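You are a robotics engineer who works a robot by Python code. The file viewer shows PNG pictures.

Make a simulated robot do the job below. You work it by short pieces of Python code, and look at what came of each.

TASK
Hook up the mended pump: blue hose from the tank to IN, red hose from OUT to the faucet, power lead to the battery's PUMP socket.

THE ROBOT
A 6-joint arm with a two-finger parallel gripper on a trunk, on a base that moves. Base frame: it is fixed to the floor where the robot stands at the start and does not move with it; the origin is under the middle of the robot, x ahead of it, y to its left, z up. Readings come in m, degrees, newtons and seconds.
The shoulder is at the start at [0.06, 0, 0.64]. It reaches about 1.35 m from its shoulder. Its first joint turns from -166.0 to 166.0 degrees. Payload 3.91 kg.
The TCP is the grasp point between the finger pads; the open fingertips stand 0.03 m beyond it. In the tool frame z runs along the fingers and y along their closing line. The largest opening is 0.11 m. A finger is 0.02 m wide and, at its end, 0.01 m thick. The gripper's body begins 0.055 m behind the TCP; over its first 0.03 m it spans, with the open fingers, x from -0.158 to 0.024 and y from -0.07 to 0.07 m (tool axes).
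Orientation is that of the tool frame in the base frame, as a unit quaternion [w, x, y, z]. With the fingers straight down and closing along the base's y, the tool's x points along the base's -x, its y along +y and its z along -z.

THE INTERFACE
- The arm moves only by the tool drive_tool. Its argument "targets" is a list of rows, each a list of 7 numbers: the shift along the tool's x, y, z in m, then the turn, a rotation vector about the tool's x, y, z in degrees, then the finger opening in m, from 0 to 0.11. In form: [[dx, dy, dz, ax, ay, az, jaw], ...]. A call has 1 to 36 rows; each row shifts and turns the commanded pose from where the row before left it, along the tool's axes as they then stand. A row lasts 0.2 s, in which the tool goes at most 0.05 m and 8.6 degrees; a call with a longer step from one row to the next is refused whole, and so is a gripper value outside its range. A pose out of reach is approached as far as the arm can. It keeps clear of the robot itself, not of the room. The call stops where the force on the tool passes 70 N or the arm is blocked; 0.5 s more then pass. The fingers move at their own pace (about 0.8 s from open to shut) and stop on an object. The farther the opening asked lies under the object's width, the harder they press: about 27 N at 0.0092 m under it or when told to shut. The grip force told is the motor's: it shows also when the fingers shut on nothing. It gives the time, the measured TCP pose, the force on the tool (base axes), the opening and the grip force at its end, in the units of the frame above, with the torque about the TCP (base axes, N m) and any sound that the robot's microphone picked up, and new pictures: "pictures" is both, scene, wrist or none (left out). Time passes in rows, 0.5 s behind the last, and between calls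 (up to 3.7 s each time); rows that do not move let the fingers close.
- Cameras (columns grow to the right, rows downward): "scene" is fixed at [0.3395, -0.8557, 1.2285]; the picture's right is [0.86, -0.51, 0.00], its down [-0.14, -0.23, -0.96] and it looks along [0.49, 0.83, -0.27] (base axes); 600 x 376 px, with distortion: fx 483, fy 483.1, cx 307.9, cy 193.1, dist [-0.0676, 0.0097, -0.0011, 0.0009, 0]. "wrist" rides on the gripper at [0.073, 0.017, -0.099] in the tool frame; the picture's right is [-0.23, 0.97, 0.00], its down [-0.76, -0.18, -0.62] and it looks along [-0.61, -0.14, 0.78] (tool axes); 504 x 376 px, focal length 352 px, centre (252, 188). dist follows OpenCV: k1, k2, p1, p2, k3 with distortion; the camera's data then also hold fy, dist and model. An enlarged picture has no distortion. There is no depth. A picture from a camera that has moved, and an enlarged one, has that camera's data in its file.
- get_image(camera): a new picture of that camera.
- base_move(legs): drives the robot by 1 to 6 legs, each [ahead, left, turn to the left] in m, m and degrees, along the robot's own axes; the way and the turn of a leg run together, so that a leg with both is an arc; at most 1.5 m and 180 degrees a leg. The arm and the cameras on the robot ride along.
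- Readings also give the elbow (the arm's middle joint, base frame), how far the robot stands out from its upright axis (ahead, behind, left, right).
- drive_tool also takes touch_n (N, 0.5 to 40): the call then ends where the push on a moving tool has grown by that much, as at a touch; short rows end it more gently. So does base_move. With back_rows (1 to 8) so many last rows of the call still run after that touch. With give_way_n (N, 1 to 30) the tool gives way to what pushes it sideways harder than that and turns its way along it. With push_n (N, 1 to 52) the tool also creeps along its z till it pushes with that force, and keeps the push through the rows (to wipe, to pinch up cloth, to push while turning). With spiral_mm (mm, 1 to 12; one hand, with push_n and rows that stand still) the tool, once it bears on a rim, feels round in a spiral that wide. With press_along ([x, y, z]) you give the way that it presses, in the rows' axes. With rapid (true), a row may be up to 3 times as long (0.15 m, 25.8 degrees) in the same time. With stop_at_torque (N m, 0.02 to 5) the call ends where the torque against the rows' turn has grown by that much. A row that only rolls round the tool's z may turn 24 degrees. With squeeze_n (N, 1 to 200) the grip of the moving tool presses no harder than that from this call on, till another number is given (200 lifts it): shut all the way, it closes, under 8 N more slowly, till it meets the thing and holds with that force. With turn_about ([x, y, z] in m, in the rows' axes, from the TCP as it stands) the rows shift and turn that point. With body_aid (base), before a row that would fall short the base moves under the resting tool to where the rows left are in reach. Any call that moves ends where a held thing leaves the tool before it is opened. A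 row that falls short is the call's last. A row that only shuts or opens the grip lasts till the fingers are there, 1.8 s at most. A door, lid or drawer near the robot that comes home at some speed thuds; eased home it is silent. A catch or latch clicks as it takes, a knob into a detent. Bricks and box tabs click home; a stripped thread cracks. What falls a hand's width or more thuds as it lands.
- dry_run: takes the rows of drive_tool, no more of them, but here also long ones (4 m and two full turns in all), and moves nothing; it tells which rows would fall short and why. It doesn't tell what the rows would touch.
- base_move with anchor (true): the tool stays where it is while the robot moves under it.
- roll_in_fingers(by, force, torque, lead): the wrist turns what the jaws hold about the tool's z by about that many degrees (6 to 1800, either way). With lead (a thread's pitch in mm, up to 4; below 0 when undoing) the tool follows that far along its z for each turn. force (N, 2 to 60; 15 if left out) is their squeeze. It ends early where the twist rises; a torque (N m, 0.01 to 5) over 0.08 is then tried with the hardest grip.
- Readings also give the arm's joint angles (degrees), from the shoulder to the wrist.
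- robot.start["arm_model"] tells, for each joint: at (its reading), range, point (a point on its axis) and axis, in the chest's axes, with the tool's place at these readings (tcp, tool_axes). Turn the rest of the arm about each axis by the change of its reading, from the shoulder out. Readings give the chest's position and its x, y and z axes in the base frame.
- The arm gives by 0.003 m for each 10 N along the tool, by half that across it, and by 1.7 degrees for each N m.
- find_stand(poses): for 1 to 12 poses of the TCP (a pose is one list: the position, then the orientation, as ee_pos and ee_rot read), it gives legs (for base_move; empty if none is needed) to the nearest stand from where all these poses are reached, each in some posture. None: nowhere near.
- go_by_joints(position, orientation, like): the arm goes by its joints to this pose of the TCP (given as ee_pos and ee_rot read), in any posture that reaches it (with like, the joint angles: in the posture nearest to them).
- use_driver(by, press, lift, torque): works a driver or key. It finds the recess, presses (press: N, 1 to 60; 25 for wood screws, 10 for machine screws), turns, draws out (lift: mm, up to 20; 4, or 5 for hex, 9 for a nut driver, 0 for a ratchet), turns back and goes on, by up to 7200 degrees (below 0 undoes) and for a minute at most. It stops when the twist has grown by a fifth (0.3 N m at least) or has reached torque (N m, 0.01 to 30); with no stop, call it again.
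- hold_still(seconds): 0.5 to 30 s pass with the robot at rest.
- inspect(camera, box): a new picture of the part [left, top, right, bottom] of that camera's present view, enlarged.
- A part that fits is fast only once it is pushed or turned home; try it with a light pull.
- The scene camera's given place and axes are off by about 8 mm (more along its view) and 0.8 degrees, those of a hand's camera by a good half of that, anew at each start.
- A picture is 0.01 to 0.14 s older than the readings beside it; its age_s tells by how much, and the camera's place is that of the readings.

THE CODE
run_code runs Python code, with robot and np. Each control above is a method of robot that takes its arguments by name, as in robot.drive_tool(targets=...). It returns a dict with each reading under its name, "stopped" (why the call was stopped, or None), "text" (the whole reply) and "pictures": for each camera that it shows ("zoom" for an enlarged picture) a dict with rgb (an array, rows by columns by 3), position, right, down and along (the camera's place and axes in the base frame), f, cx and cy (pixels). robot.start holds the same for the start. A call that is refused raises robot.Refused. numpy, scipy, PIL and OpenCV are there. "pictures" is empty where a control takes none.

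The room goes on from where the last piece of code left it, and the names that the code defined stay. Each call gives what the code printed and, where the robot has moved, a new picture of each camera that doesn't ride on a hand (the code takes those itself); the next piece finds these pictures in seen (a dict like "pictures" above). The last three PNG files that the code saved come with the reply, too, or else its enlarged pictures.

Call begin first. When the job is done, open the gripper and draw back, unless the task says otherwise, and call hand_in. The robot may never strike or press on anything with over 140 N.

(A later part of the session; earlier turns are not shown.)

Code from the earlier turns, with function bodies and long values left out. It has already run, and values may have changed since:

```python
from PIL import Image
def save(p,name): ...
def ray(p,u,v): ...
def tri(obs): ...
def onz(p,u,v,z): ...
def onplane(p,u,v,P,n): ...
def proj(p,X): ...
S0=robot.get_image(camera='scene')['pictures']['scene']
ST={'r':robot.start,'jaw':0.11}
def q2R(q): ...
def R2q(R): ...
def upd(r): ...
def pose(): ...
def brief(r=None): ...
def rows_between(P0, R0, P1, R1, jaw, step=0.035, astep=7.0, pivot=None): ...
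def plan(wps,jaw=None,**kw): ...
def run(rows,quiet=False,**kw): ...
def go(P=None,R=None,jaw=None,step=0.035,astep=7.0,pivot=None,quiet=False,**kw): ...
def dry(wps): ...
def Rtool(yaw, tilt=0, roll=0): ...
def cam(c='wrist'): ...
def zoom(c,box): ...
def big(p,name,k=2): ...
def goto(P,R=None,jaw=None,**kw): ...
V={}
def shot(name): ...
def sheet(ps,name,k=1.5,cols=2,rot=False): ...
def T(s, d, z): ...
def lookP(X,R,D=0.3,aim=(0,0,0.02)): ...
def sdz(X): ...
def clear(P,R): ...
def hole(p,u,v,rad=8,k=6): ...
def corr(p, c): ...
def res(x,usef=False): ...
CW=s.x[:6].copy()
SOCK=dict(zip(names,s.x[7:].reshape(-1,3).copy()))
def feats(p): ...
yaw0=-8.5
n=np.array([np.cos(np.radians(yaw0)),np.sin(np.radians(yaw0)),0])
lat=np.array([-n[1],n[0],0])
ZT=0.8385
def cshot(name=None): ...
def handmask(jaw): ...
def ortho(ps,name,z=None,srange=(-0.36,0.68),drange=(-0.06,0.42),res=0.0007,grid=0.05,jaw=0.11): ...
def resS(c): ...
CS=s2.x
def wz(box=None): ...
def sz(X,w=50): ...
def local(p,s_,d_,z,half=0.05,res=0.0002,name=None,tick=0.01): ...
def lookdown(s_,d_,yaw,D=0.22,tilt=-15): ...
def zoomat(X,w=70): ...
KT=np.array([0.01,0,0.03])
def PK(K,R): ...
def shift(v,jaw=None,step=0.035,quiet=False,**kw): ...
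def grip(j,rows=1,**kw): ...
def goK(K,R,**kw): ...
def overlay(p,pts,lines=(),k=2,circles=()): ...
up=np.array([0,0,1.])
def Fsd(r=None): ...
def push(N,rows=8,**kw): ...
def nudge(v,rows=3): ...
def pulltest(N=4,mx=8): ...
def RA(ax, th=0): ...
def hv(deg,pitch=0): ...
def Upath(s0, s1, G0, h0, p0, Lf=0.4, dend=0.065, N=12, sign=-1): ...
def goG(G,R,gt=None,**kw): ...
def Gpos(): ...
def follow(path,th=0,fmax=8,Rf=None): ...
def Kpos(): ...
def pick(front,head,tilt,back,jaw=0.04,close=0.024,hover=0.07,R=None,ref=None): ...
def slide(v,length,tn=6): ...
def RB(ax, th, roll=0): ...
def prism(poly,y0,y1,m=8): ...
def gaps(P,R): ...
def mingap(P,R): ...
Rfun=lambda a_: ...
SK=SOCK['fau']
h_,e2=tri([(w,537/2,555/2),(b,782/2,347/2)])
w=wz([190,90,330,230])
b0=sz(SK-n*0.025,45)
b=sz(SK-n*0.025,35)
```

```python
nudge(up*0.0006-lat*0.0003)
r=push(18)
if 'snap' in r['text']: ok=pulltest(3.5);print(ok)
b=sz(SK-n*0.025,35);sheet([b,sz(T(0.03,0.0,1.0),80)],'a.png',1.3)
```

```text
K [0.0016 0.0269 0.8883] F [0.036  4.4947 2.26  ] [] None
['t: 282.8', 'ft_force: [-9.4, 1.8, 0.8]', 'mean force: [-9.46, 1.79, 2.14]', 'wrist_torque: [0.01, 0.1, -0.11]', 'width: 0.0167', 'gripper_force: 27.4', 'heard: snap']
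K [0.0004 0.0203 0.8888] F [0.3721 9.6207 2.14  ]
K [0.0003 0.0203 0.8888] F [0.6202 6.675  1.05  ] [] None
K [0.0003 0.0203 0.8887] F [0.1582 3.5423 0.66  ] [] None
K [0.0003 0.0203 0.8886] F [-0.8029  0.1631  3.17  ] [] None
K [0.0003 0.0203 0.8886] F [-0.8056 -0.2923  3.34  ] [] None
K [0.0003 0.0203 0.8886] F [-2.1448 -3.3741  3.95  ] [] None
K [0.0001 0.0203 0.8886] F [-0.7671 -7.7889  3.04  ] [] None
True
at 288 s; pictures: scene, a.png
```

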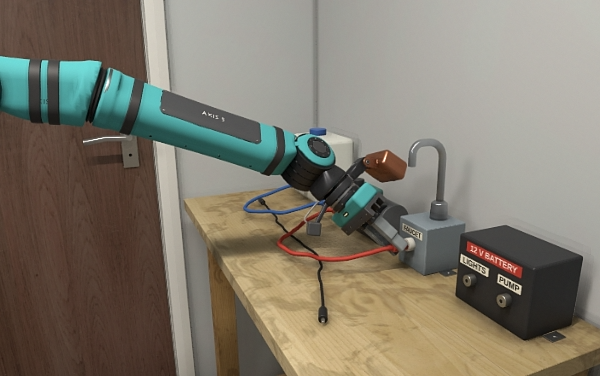

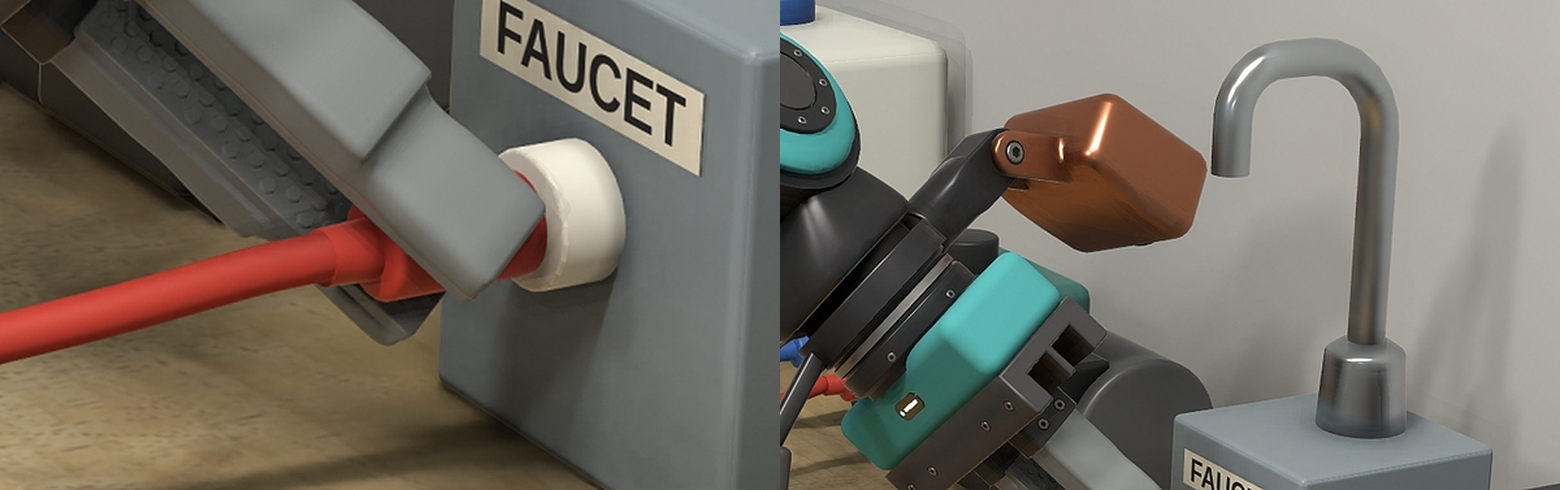

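```python
nudge(n*0.0018);grip(0.032)
P,R=pose();shift(-R[:,2]*0.05,step=0.01)
shift(-n*0.1+up*0.08,step=0.02)
go(T(0.05,0.26,1.06),Rtool(yaw0,0),jaw=0.11)
SCAN=[];Rs=Rtool(yaw0,-8)
for s_,d_ in [(-0.12,0.24),(0.05,0.23),(0.22,0.23),(0.42,0.23)]:
    go(T(s_,d_,1.10),Rs,quiet=True);print(mingap(*pose()));SCAN.append(cshot())
ortho(SCAN,'a.png');
big(cam('scene'),'b.png',2.5)
```

```text
K [0.0002 0.0204 0.8885] F [-0.9071 -4.0789  1.99  ] [] None
t 290.1 pos [0.9006, -0.229, 0.9015] F [0.4, -0.1, 0.0] T [0.0, -0.01, -0.05] w 0.0315 g 0.1 J [8.5, 16.9, 0.0, 94.2, -51.3, 39.7, 20.6] stop None
t 291.8 pos [0.8755, -0.1987, 0.9337] F [-0.3, 0.1, 0.7] T [-0.02, -0.01, -0.02] w 0.0315 g 0.0 J [6.5, 13.4, 0.0, 95.7, -50.2, 42.4, 20.0] stop None
t 293.7 pos [0.7776, -0.1851, 1.0123] F [0.3, 0.4, 0.2] T [0.03, 0.0, 0.03] w 0.0315 g 0.0 J [6.2, 2.6, 0.0, 100.7, -45.8, 46.5, 14.0] stop None
t 295.9 pos [0.6805, -0.1573, 1.0623] F [0.0, 0.0, -0.4] T [-0.01, -0.02, 0.03] w 0.1099 g 0.0 J [14.3, 4.0, 0.0, 86.5, 0.1, 89.1, -5.6] stop None
('orange', ('spout', 0.118))
('orange', ('spout', 0.099))
('orange', ('spout', 0.185))
('orange', ('tank', 0.154))
at 303 s; pictures: scene, a.png, b.png
```

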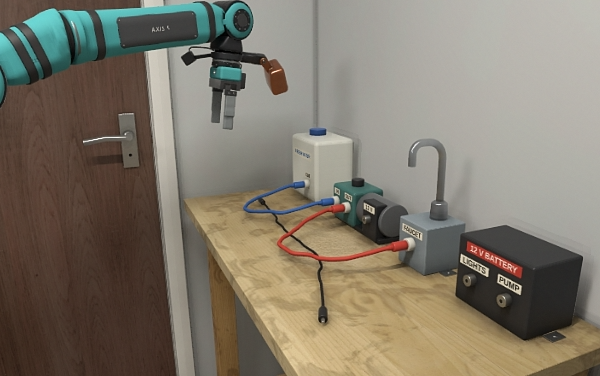

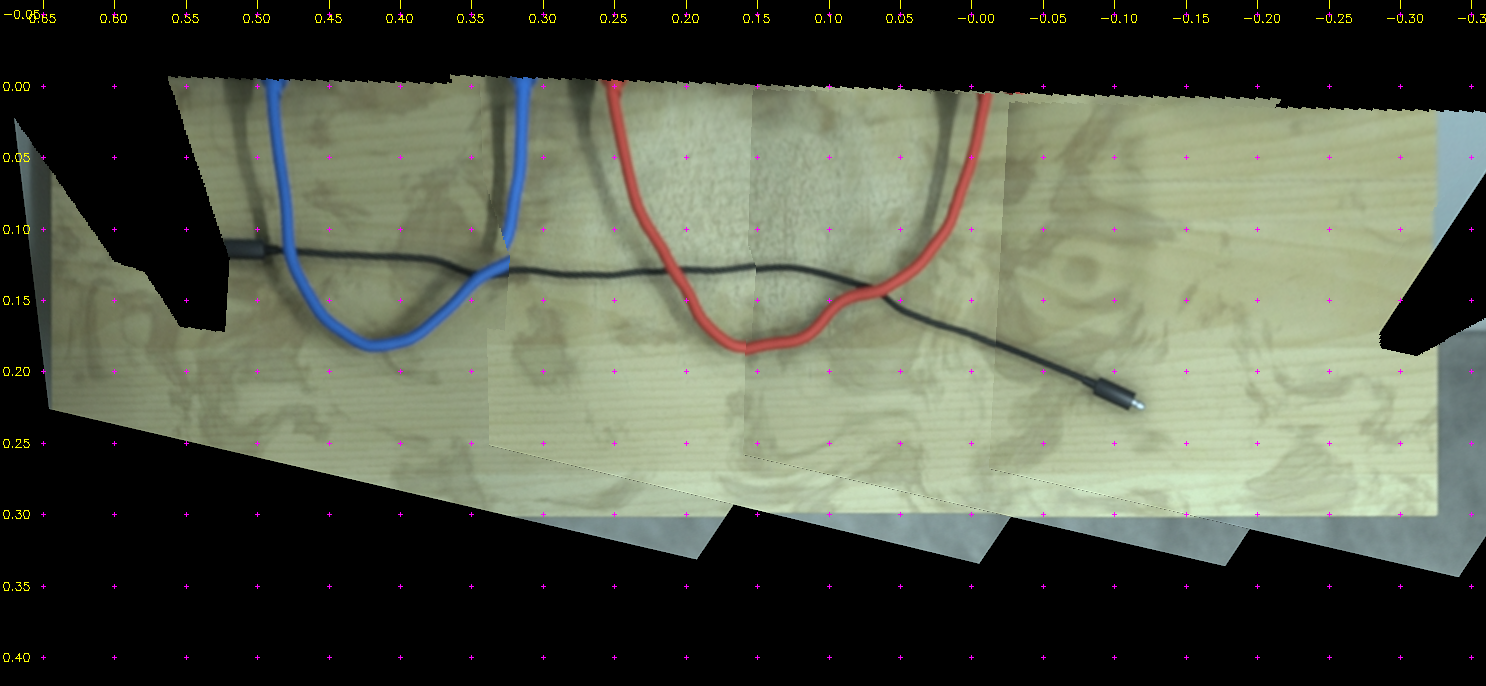

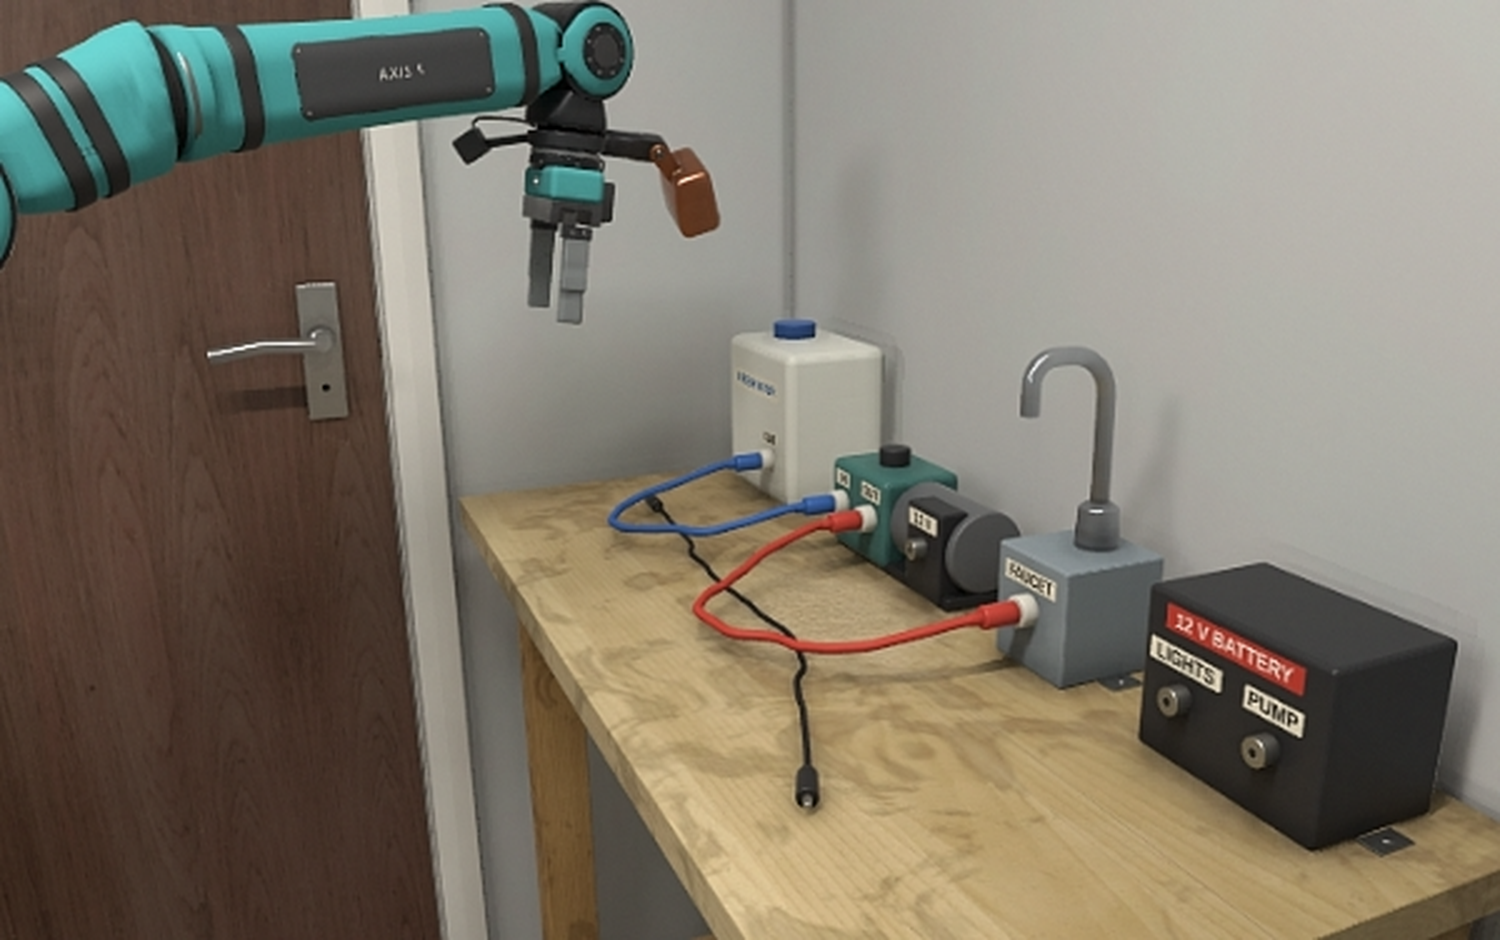

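```python
hd=yaw0-90-22
P,R=lookdown(-0.1,0.215,hd,D=0.22,tilt=-10);print(sdz(P),mingap(P,R))
go(T(0.1,0.27,1.08),Rtool(yaw0-50,0));go(T(-0.08,0.23,1.03),R);go(P,R)
z1=zoomat(T(-0.1,0.215,ZT+0.007),100)
local(z1,-0.1,0.215,ZT+0.007,res=0.00012,name='a.png');
big(sz(T(-0.1,0.215,ZT+0.007),30),'b.png',1.3)
```

```text
[-0.0991  0.2028  0.9471] ('orange', ('table', 0.139))
t 306.5 pos [0.6822, -0.1045, 1.0767] F [0.1, 0.0, 0.8] T [-0.02, 0.02, -0.02] w 0.1099 g 0.0 J [9.7, 3.4, 0.0, 85.6, 0.2, 91.0, 48.7] stop None
t 309.1 pos [0.6884, -0.2875, 1.0323] F [-0.9, 0.5, -0.6] T [0.01, 0.03, 0.01] w 0.1099 g 0.0 J [27.5, 8.7, 0.0, 84.1, 9.9, 86.5, 92.5] stop None
t 310.3 pos [0.7174, -0.3096, 0.9488] F [0.4, -0.2, 0.4] T [0.01, 0.06, -0.01] w 0.1099 g 0.1 J [28.1, 12.3, 0.0, 88.3, 10.1, 78.9, 90.5] stop None
at 310 s; pictures: scene, a.png, b.png
```

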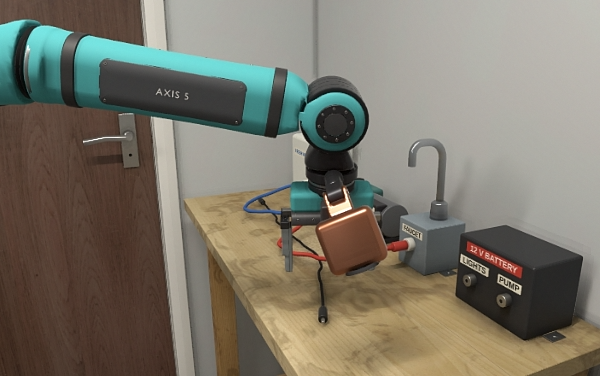

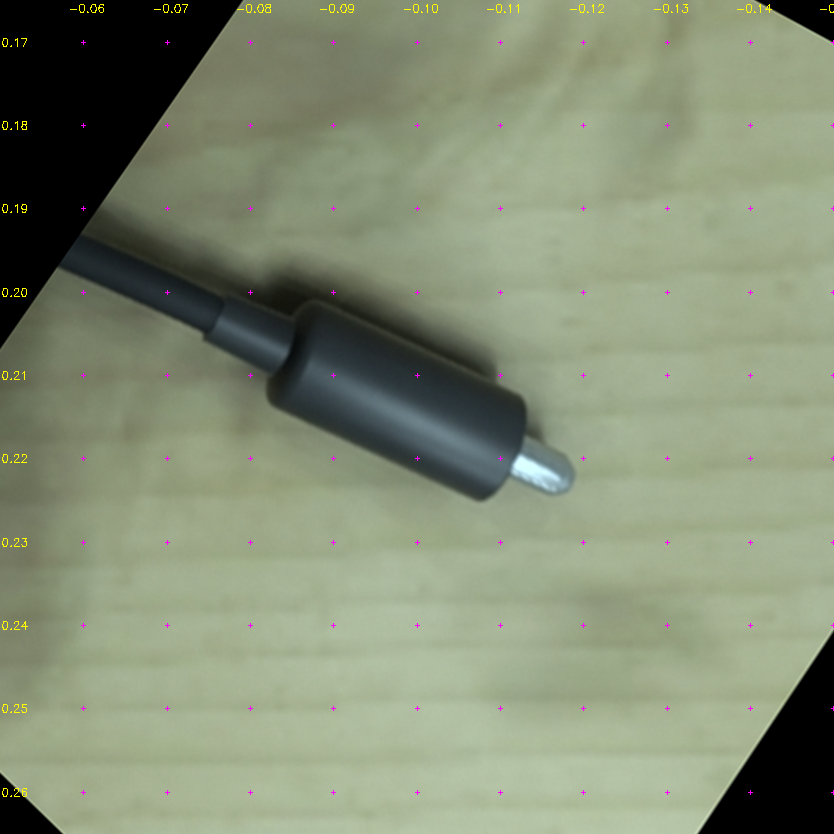

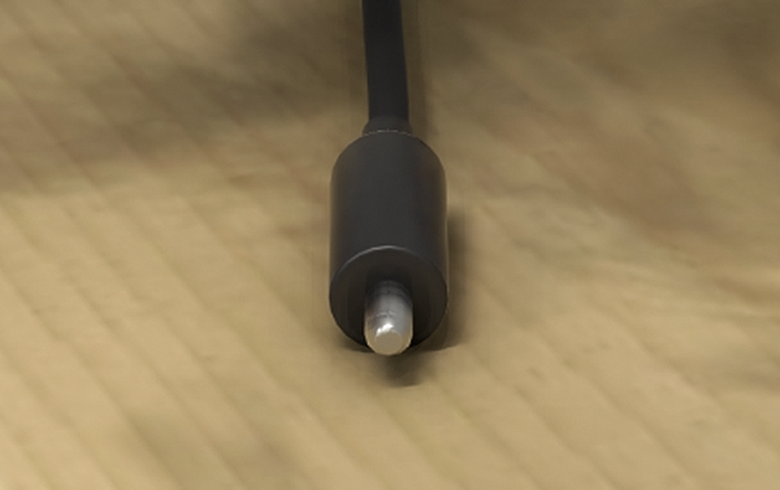

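```python
REF=KT
K=pick((-0.1105,0.219),yaw0-115.4,10,0.0235,jaw=0.035)
grip(0.02);grip(0.0,3);print(sdz(Kpos()))
shift(up*0.012,step=0.005)
a=cshot()
goK(T(-0.16,0.18,ZT+0.016),Rtool(yaw0-100,10),step=0.012,astep=3);s1=cam('scene')
goK(T(-0.24,0.14,ZT+0.016),Rtool(yaw0-94,10),step=0.012,astep=3);s2_=cam('scene');print(mingap(*pose()))
sheet([a,s1,s2_],'a.png',1.3)
```

```text
touch True [-0.0885  0.2096  0.8394] want [-0.0893  0.2089  0.8405] [-0.2, 1.9, 1.1]
K [-0.0887  0.2089  0.8405] F [0.183  0.1285 0.2   ] [] None
t 317.5 pos [0.7077, -0.3046, 0.8736] F [1.0, 0.2, 0.0] T [-0.01, 0.02, -0.01] w 0.0198 g 0.2 J [22.4, 13.6, 0.0, 94.5, -10.1, 74.3, 104.7] stop None
t 318.9 pos [0.7073, -0.3041, 0.8735] F [0.4, 0.3, 0.7] T [0.0, 0.02, 0.02] w 0.0124 g 26.8 J [22.4, 13.6, 0.0, 94.6, -10.1, 74.4, 104.7] stop None
[-0.0888  0.2093  0.8422]
t 320.1 pos [0.7063, -0.305, 0.8861] F [-0.1, -0.5, 0.3] T [-0.04, 0.02, 0.01] w 0.0124 g 27.0 J [22.4, 13.3, 0.0, 93.6, -10.0, 75.6, 104.5] stop None
t 322.3 pos [0.7263, -0.3796, 0.8855] F [-0.3, -0.2, 0.1] T [-0.04, -0.01, -0.03] w 0.0124 g 26.6 J [27.0, 16.9, 0.0, 88.7, -10.5, 72.9, 84.4] stop None
t 324.3 pos [0.7561, -0.4637, 0.8855] F [-0.3, -0.5, -0.1] T [0.01, 0.01, 0.0] w 0.0124 g 27.4 J [31.4, 23.2, 0.0, 79.4, -9.6, 74.2, 73.3] stop None
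('body', ('bat', 0.08))
at 324 s; pictures: scene, a.png
```

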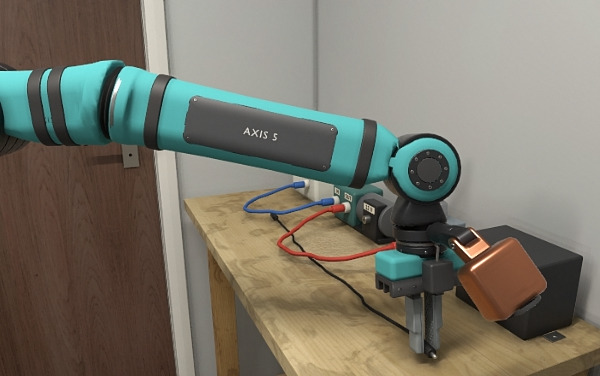

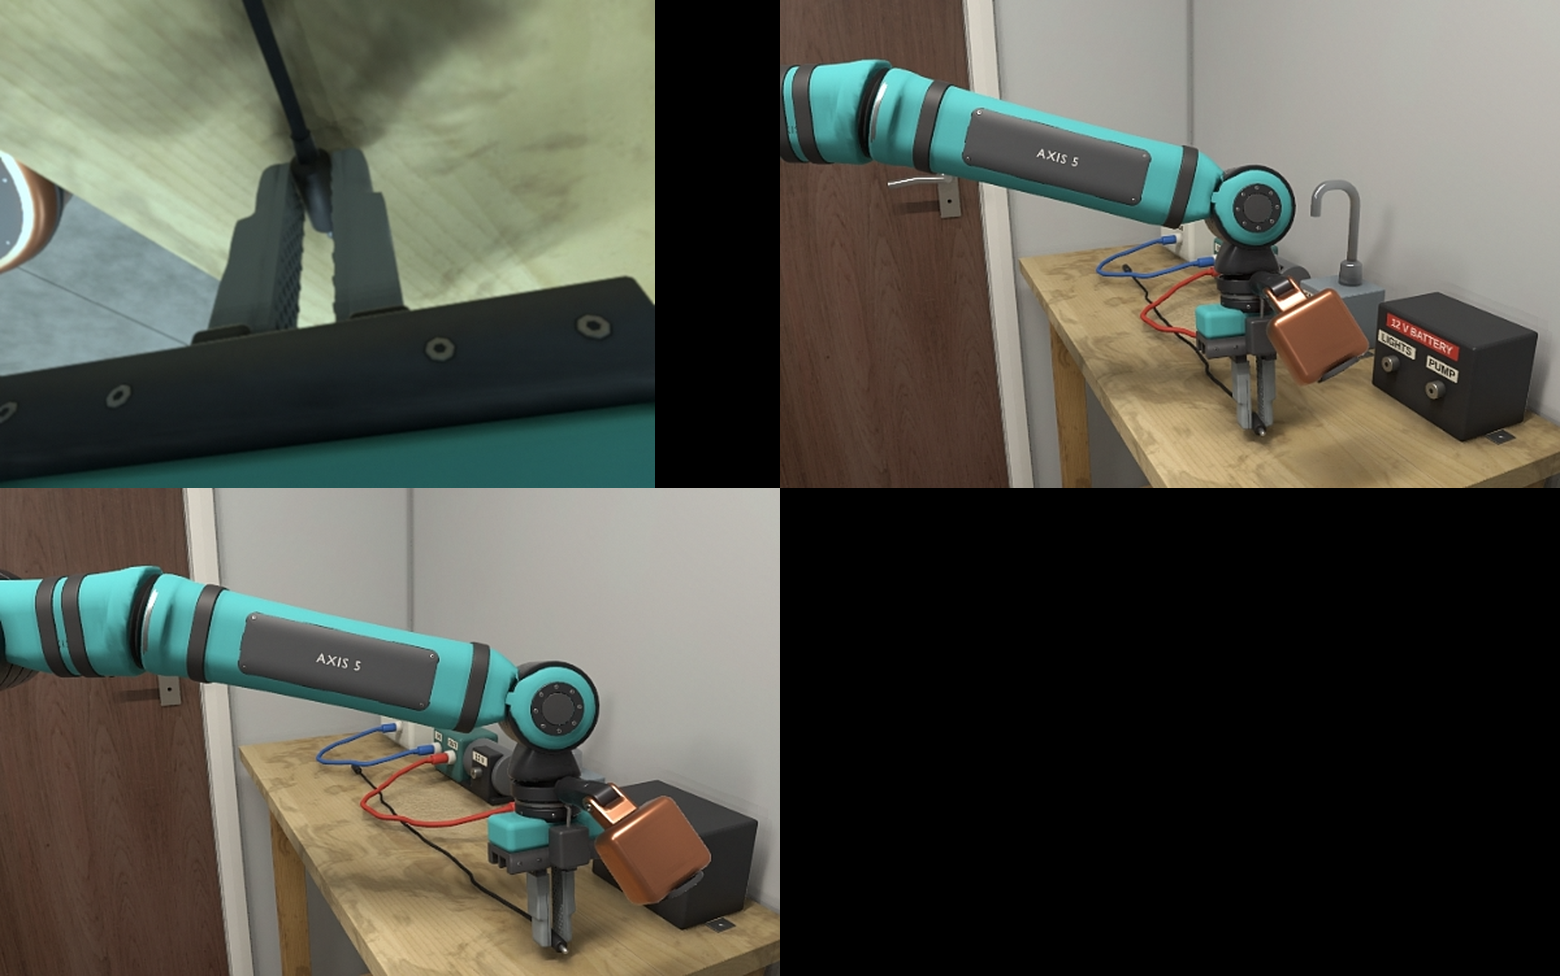

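```python
a=cshot();zb=corr(zoom('scene',[240,175,400,275]),CS);big(a,'a.png',1.5);big(zb,'b.png',1.5)
q=corr(S0,CS);print(sdz(onz(q,274.5,216,ZT+0.007)))
```

```text
[0.3773 0.1238 0.8455]
at 324 s; pictures: a.png, b.png
```

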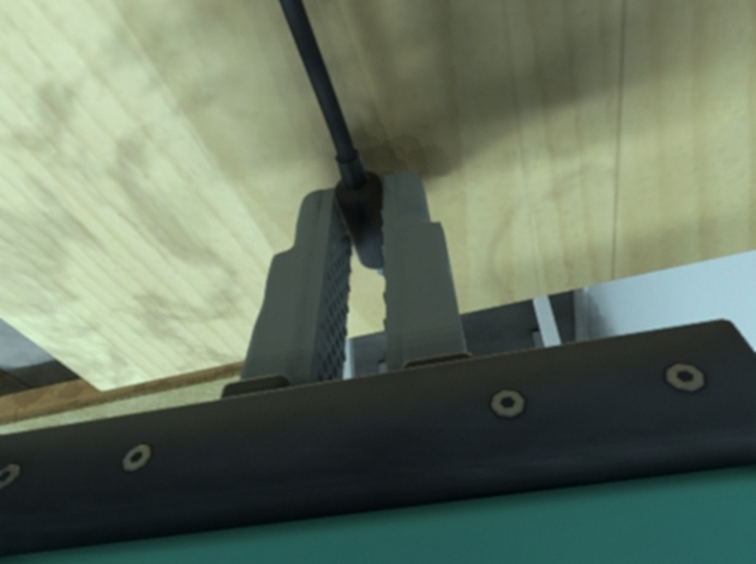

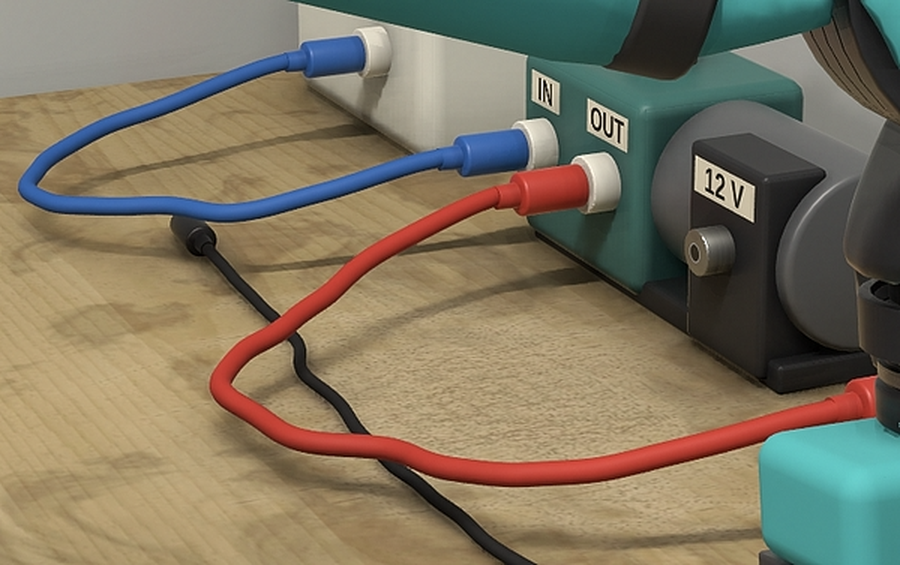

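```python
goK(T(-0.335,0.115,ZT+0.016),Rtool(yaw0-90,10),step=0.005,astep=3,touch_n=6)
a1=cshot();s1=cam('scene')
sheet([a1,s1,V['f2'],V['b2']],'a.png',1.4)
```

```text
t 329.0 pos [0.7666, -0.5626, 0.886] F [0.5, -0.2, -0.5] T [0.01, 0.0, -0.02] w 0.0124 g 26.5 J [36.6, 29.4, 0.0, 69.7, -9.0, 75.8, 64.1] stop None
at 329 s; pictures: scene, a.png
```

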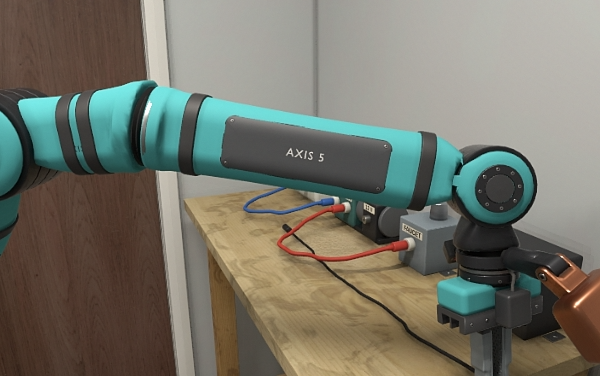

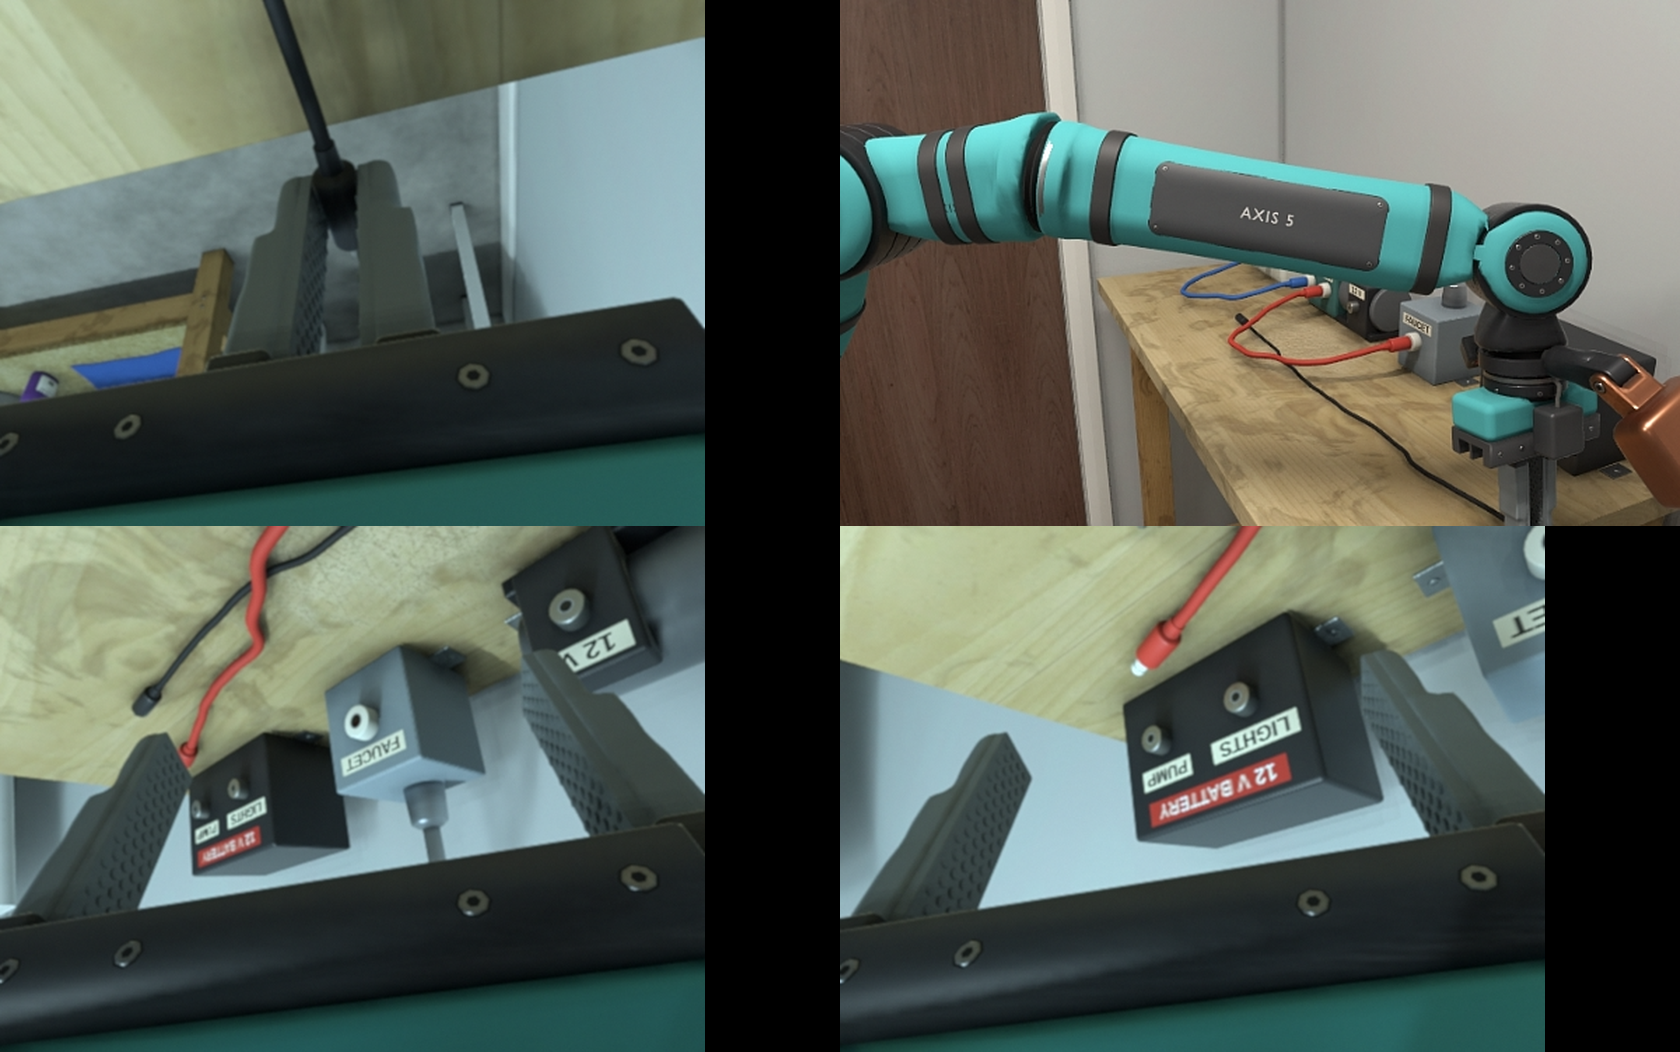

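```python
print('leg',sdz(onz(a1,457/1.4,207/1.4,0)),'woodleg',sdz(onz(a1,215/1.4,253/1.4,0)))
print(sdz(onz(q,(1240-840)/1.4,317/1.4,ZT+0.007)))
```

```text
leg [-1.1766 -0.0142  0.    ] woodleg [-1.1629  0.6731  0.    ]
[0.2951 0.1256 0.8455]
at 329 s; pictures: none, as the robot has not moved
```

```python
goK(T(-0.445,0.11,ZT+0.006),Rtool(yaw0-90,10),step=0.005,astep=3,touch_n=6)
zb=corr(zoom('scene',[260,200,380,275]),CS);big(zb,'b.png',1.5)
```

```text
t 334.1 pos [0.7547, -0.6701, 0.8761] F [0.8, 0.1, -0.6] T [-0.01, 0.03, -0.02] w 0.0124 g 27.0 J [42.4, 36.4, 0.0, 59.1, -8.3, 78.6, 57.2] stop None
at 334 s; pictures: scene, b.png
```

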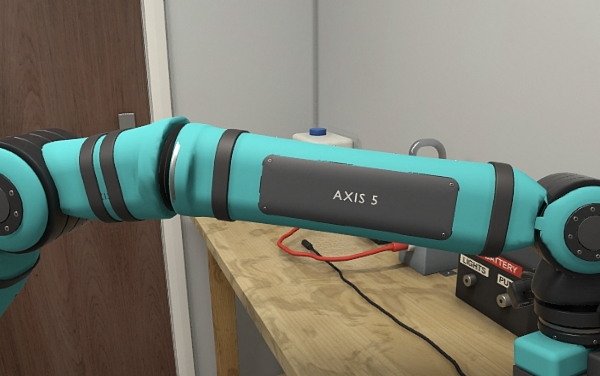

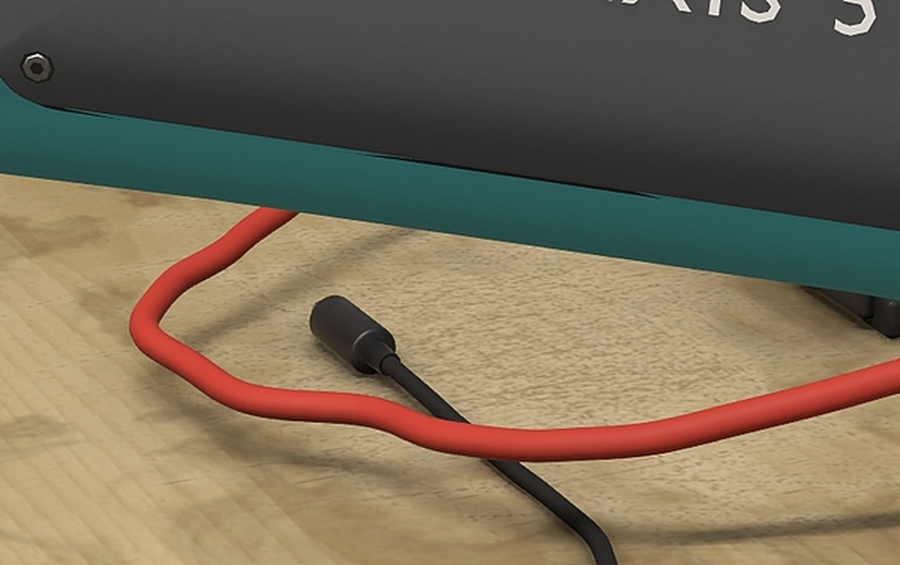

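```python
print(sdz(onz(corr(zb,np.zeros(6)),352/1.5,335/1.5,ZT+0.007)))
Rr=RB(hv(yaw0-90,-17),10)
goK(T(-0.440,0.11,ZT-0.024),Rr,step=0.006,astep=2)
a=cshot()
grip(0.035);a1=cshot()
P,R=pose();shift(-R[:,2]*0.05,step=0.01);a2=cshot()
shift(up*0.04,jaw=0.11);a3=cshot();V['hang1']=a3
sheet([a,a1,a2,a3],'a.png',1.3)
```

```text
[0.1719 0.1253 0.8455]
t 336.4 pos [0.7559, -0.6768, 0.8433] F [0.1, -0.4, 0.4] T [0.04, -0.05, 0.0] w 0.0124 g 26.8 J [45.4, 41.8, 0.0, 52.8, 5.3, 89.3, 52.7] stop None
t 337.1 pos [0.7549, -0.6768, 0.8431] F [-0.1, 0.5, 0.0] T [0.02, -0.03, -0.01] w 0.0343 g 0.1 J [45.4, 41.8, 0.0, 52.7, 5.3, 89.5, 52.7] stop None
t 339.4 pos [0.7522, -0.6835, 0.8919] F [-0.3, 0.3, 0.6] T [0.02, 0.0, 0.02] w 0.0343 g 0.1 J [45.8, 42.7, 0.0, 46.1, 5.3, 95.2, 52.8] stop None
t 341.1 pos [0.7514, -0.682, 0.9335] F [0.2, 0.1, -0.9] T [-0.04, -0.01, -0.01] w 0.1099 g 0.0 J [45.7, 43.5, 0.0, 40.5, 5.4, 100.0, 53.4] stop None
at 341 s; pictures: scene, a.png
```

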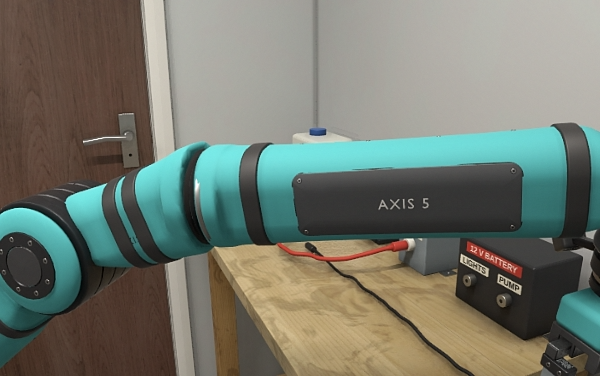

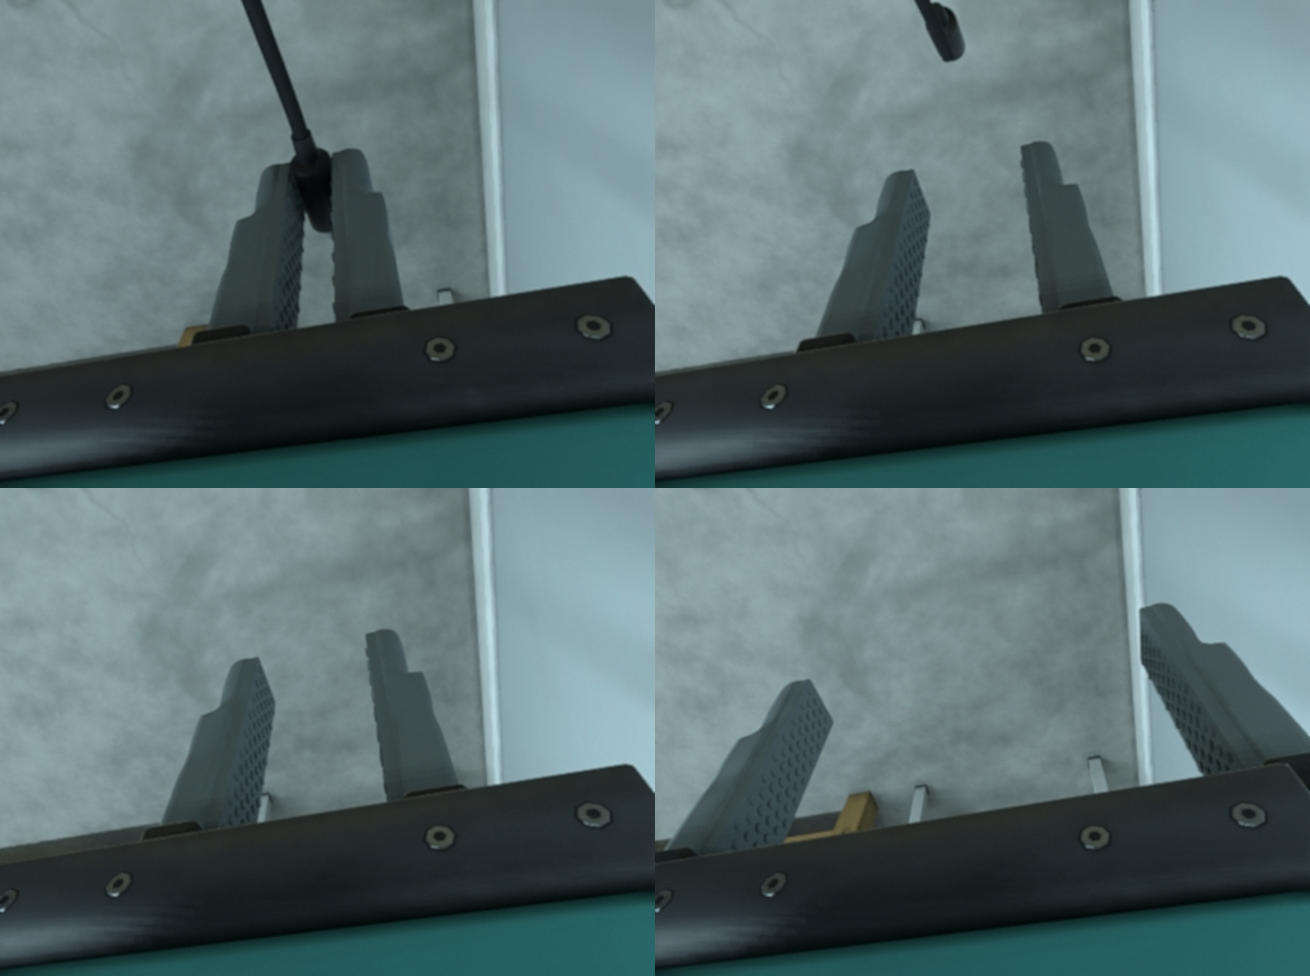

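```python
go(T(-0.3,0.25,1.03),Rtool(yaw0-80,0))
go(T(0.0,0.28,1.05),Rtool(yaw0,0))
go(T(0.13,0.2,1.03),Rtool(yaw0+90,-10))
P,R=lookdown(0.16,0.125,yaw0+90,D=0.25,tilt=-10);print(sdz(P),mingap(P,R))
go(P,R)
z1=zoomat(T(0.16,0.125,ZT+0.007),100)
local(z1,0.16,0.125,ZT+0.007,res=0.00012,name='a.png');big(cshot(),'b.png',1.5)
```

```text
t 343.0 pos [0.6387, -0.5064, 1.0283] F [-0.3, -0.1, -0.6] T [-0.01, 0.0, 0.0] w 0.1099 g 0.1 J [41.2, 16.7, 0.0, 73.7, -0.1, 89.1, 47.5] stop None
t 346.1 pos [0.6545, -0.1987, 1.0518] F [-0.6, 1.0, 0.0] T [0.01, 0.03, 0.03] w 0.1099 g 0.1 J [18.5, 2.7, 0.0, 89.0, -0.1, 88.0, -10.2] stop None
t 349.4 pos [0.7525, -0.0872, 1.0294] F [0.9, -0.7, 0.6] T [0.02, -0.06, 0.01] w 0.1099 g 0.1 J [4.3, 9.7, 0.0, 83.2, -9.5, 87.8, -85.1] stop None
[0.1464 0.1398 0.9757] ('orange', ('pump', 0.115))
t 350.8 pos [0.8122, -0.0756, 0.977] F [0.1, -0.3, -0.1] T [0.0, -0.04, 0.0] w 0.1099 g 0.0 J [3.0, 15.6, 0.0, 80.9, -10.2, 84.2, -83.6] stop None
at 351 s; pictures: scene, a.png, b.png
```

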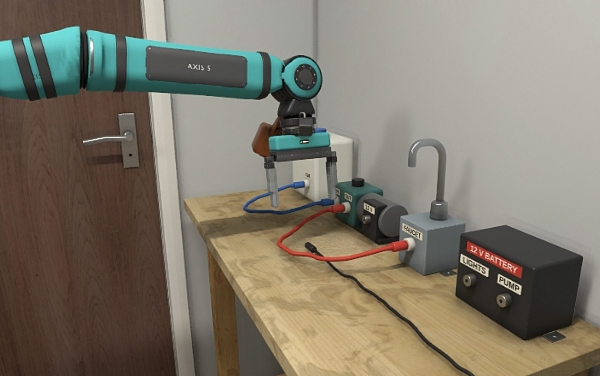

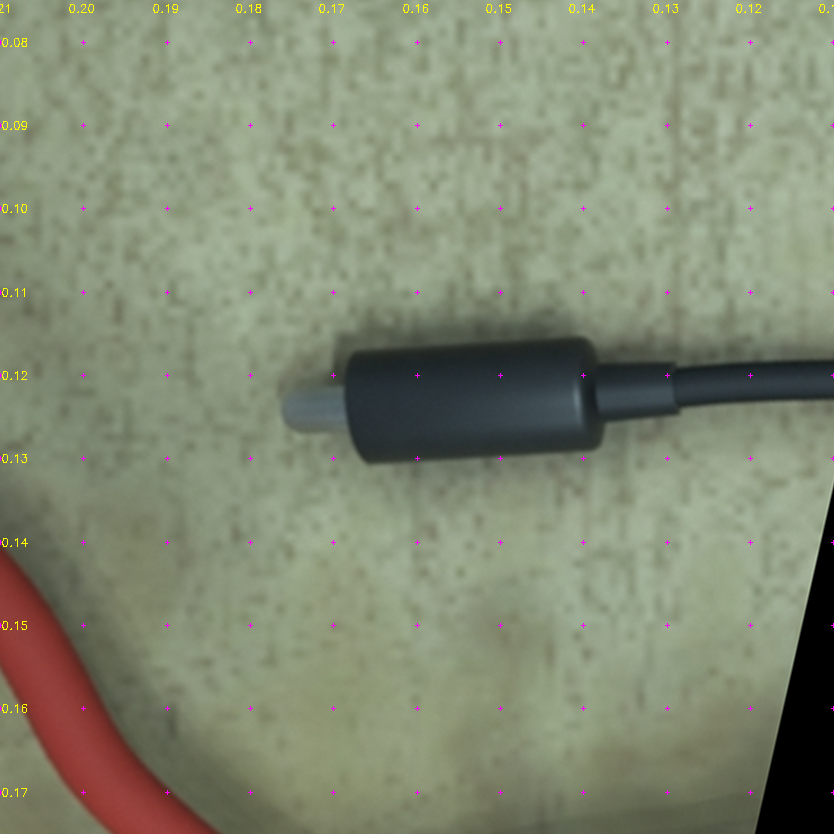

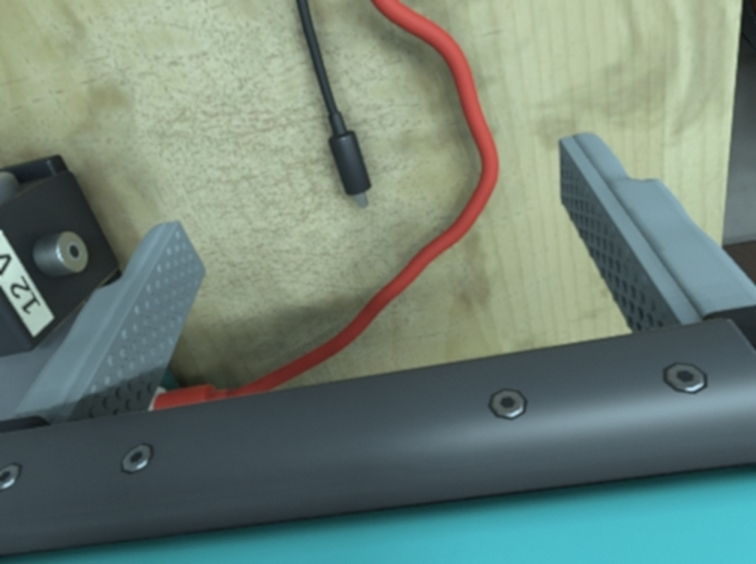

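```python
TB=12
Rv=Rtool(yaw0,TB);print(gaps(PK(T(0.156,0.0235,0.880),Rv),Rv));Rp=Rtool(yaw0+93.4,TB);print(gaps(PK(T(0.143,0.122,0.84),Rp),Rp))
K=pick((0.1668,0.1238),yaw0+93.4,TB,0.0235,jaw=0.032)
a=cshot()
grip(0.02);grip(0.0,3);print(sdz(Kpos()))
b=cshot()
shift(up*0.02,step=0.005)
sheet([a,b,cshot(),sz(K,40)],'a.png',1.3)
```

```text
{'orange': ('wall', 0.013), 'brk': ('wall', 0.081), 'body': ('pump', 0.036), 'box': ('pump', 0.049), 'wrist': ('spout', 0.088), 'cam': ('pump', 0.14)}
{'orange': ('pump', 0.081), 'brk': ('motor', 0.128), 'body': ('motor', 0.063), 'box': ('table', 0.095), 'wrist': ('spout', 0.078), 'cam': ('table', 0.105)}
touch True [0.1426 0.1223 0.8403] want [0.1433 0.1224 0.8405] [-0.3, -0.4, 1.9]
K [0.1427 0.1222 0.8406] F [-0.4104  0.0398 -0.1   ] [] None
t 357.7 pos [0.831, -0.0809, 0.872] F [-0.1, -0.3, -0.6] T [0.0, -0.01, 0.02] w 0.0204 g 0.0 J [9.0, 18.7, 0.0, 87.5, 12.1, 74.8, -97.3] stop None
t 358.7 pos [0.8311, -0.0809, 0.8715] F [0.0, -0.5, 0.0] T [0.0, 0.0, 0.0] w 0.0121 g 26.9 J [9.0, 18.8, 0.0, 87.5, 12.1, 74.8, -97.3] stop None
[0.1423 0.1216 0.8401]
t 360.9 pos [0.8313, -0.0799, 0.8913] F [0.7, -0.4, 0.0] T [0.01, -0.03, 0.02] w 0.0121 g 27.6 J [9.0, 18.4, 0.0, 85.9, 12.0, 76.7, -96.9] stop None
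at 361 s; pictures: scene, a.png
```

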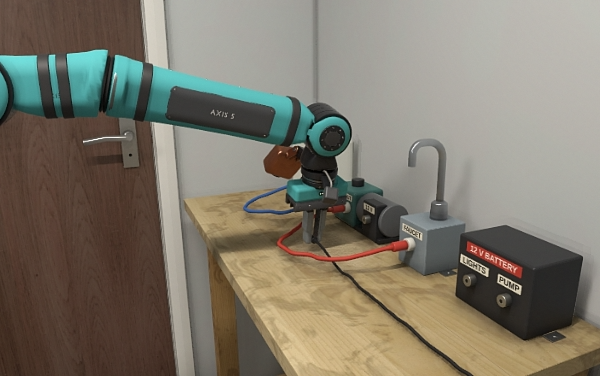

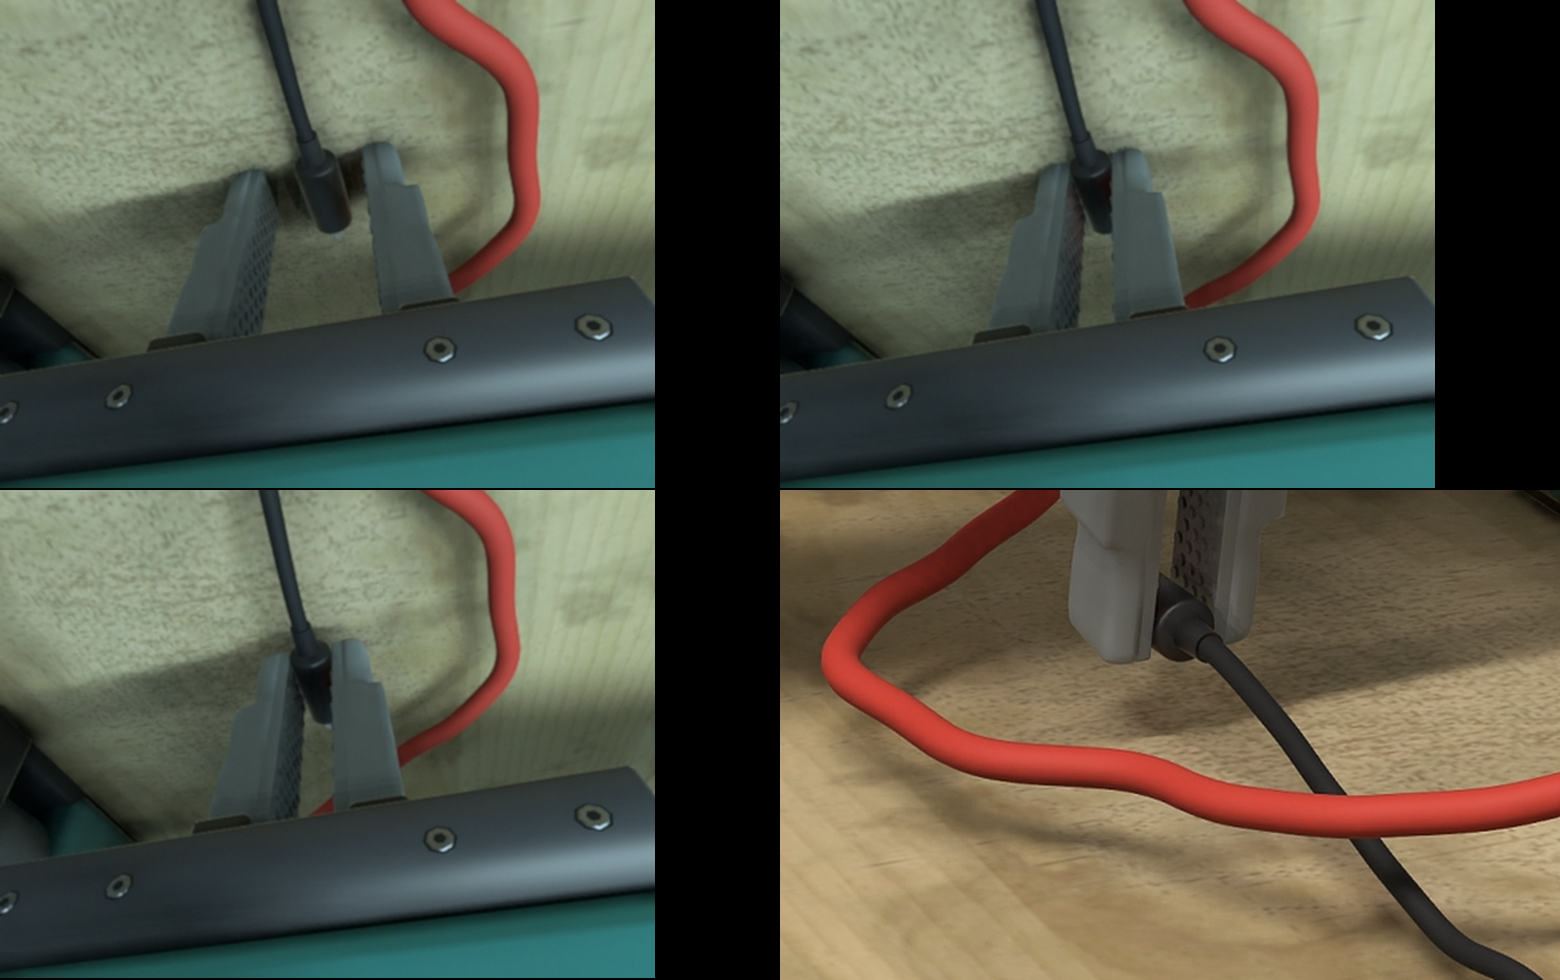

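```python
q3=corr(V['p3'],CW);print('wall',sdz(onz(q3,1020/3,297/3,ZT)),sdz(onz(q3,262/3,456/3,ZT)))
goK(T(0.165,0.105,0.868),Rtool(yaw0+60,TB),step=0.01,astep=3);print(mingap(*pose()))
goK(T(0.163,0.08,0.876),Rtool(yaw0+28,TB),step=0.01,astep=3);print(mingap(*pose()))
goK(T(0.156,0.055,0.881),Rv,step=0.01,astep=3);print(mingap(*pose()),sdz(Kpos()))
SK=SOCK['V']
b=sz(SK-n*0.025,35);w=wz([190,90,330,230])
Image.fromarray(overlay(b,[],[(SK,SK-n*0.1)])).save('a.png');Image.fromarray(overlay(w,[SK],[(SK,SK-n*0.1)])).save('b.png')
```

```text
wall [ 0.3541 -0.1406  0.8385] [ 0.0208 -0.135   0.8385]
t 364.0 pos [0.8547, -0.063, 0.9002] F [-1.3, -1.1, -0.7] T [0.01, 0.05, 0.03] w 0.0121 g 27.1 J [7.1, 17.8, 0.0, 86.0, 10.9, 69.6, -61.8] stop None
('orange', ('pump', 0.038))
t 366.9 pos [0.876, -0.0684, 0.9079] F [0.8, 0.6, -0.3] T [0.0, -0.01, 0.0] w 0.0122 g 27.3 J [6.2, 18.6, 0.0, 84.1, 6.0, 66.7, -27.6] stop None
('orange', ('pump', 0.043))
t 369.7 pos [0.9025, -0.0816, 0.9102] F [-0.7, -0.1, -0.2] T [0.0, 0.0, 0.03] w 0.0122 g 26.8 J [5.3, 20.6, 0.0, 80.8, -1.0, 66.2, 3.5] stop None
('orange', ('pump', 0.044)) [0.1558 0.0544 0.8788]
at 370 s; pictures: scene, a.png, b.png
```

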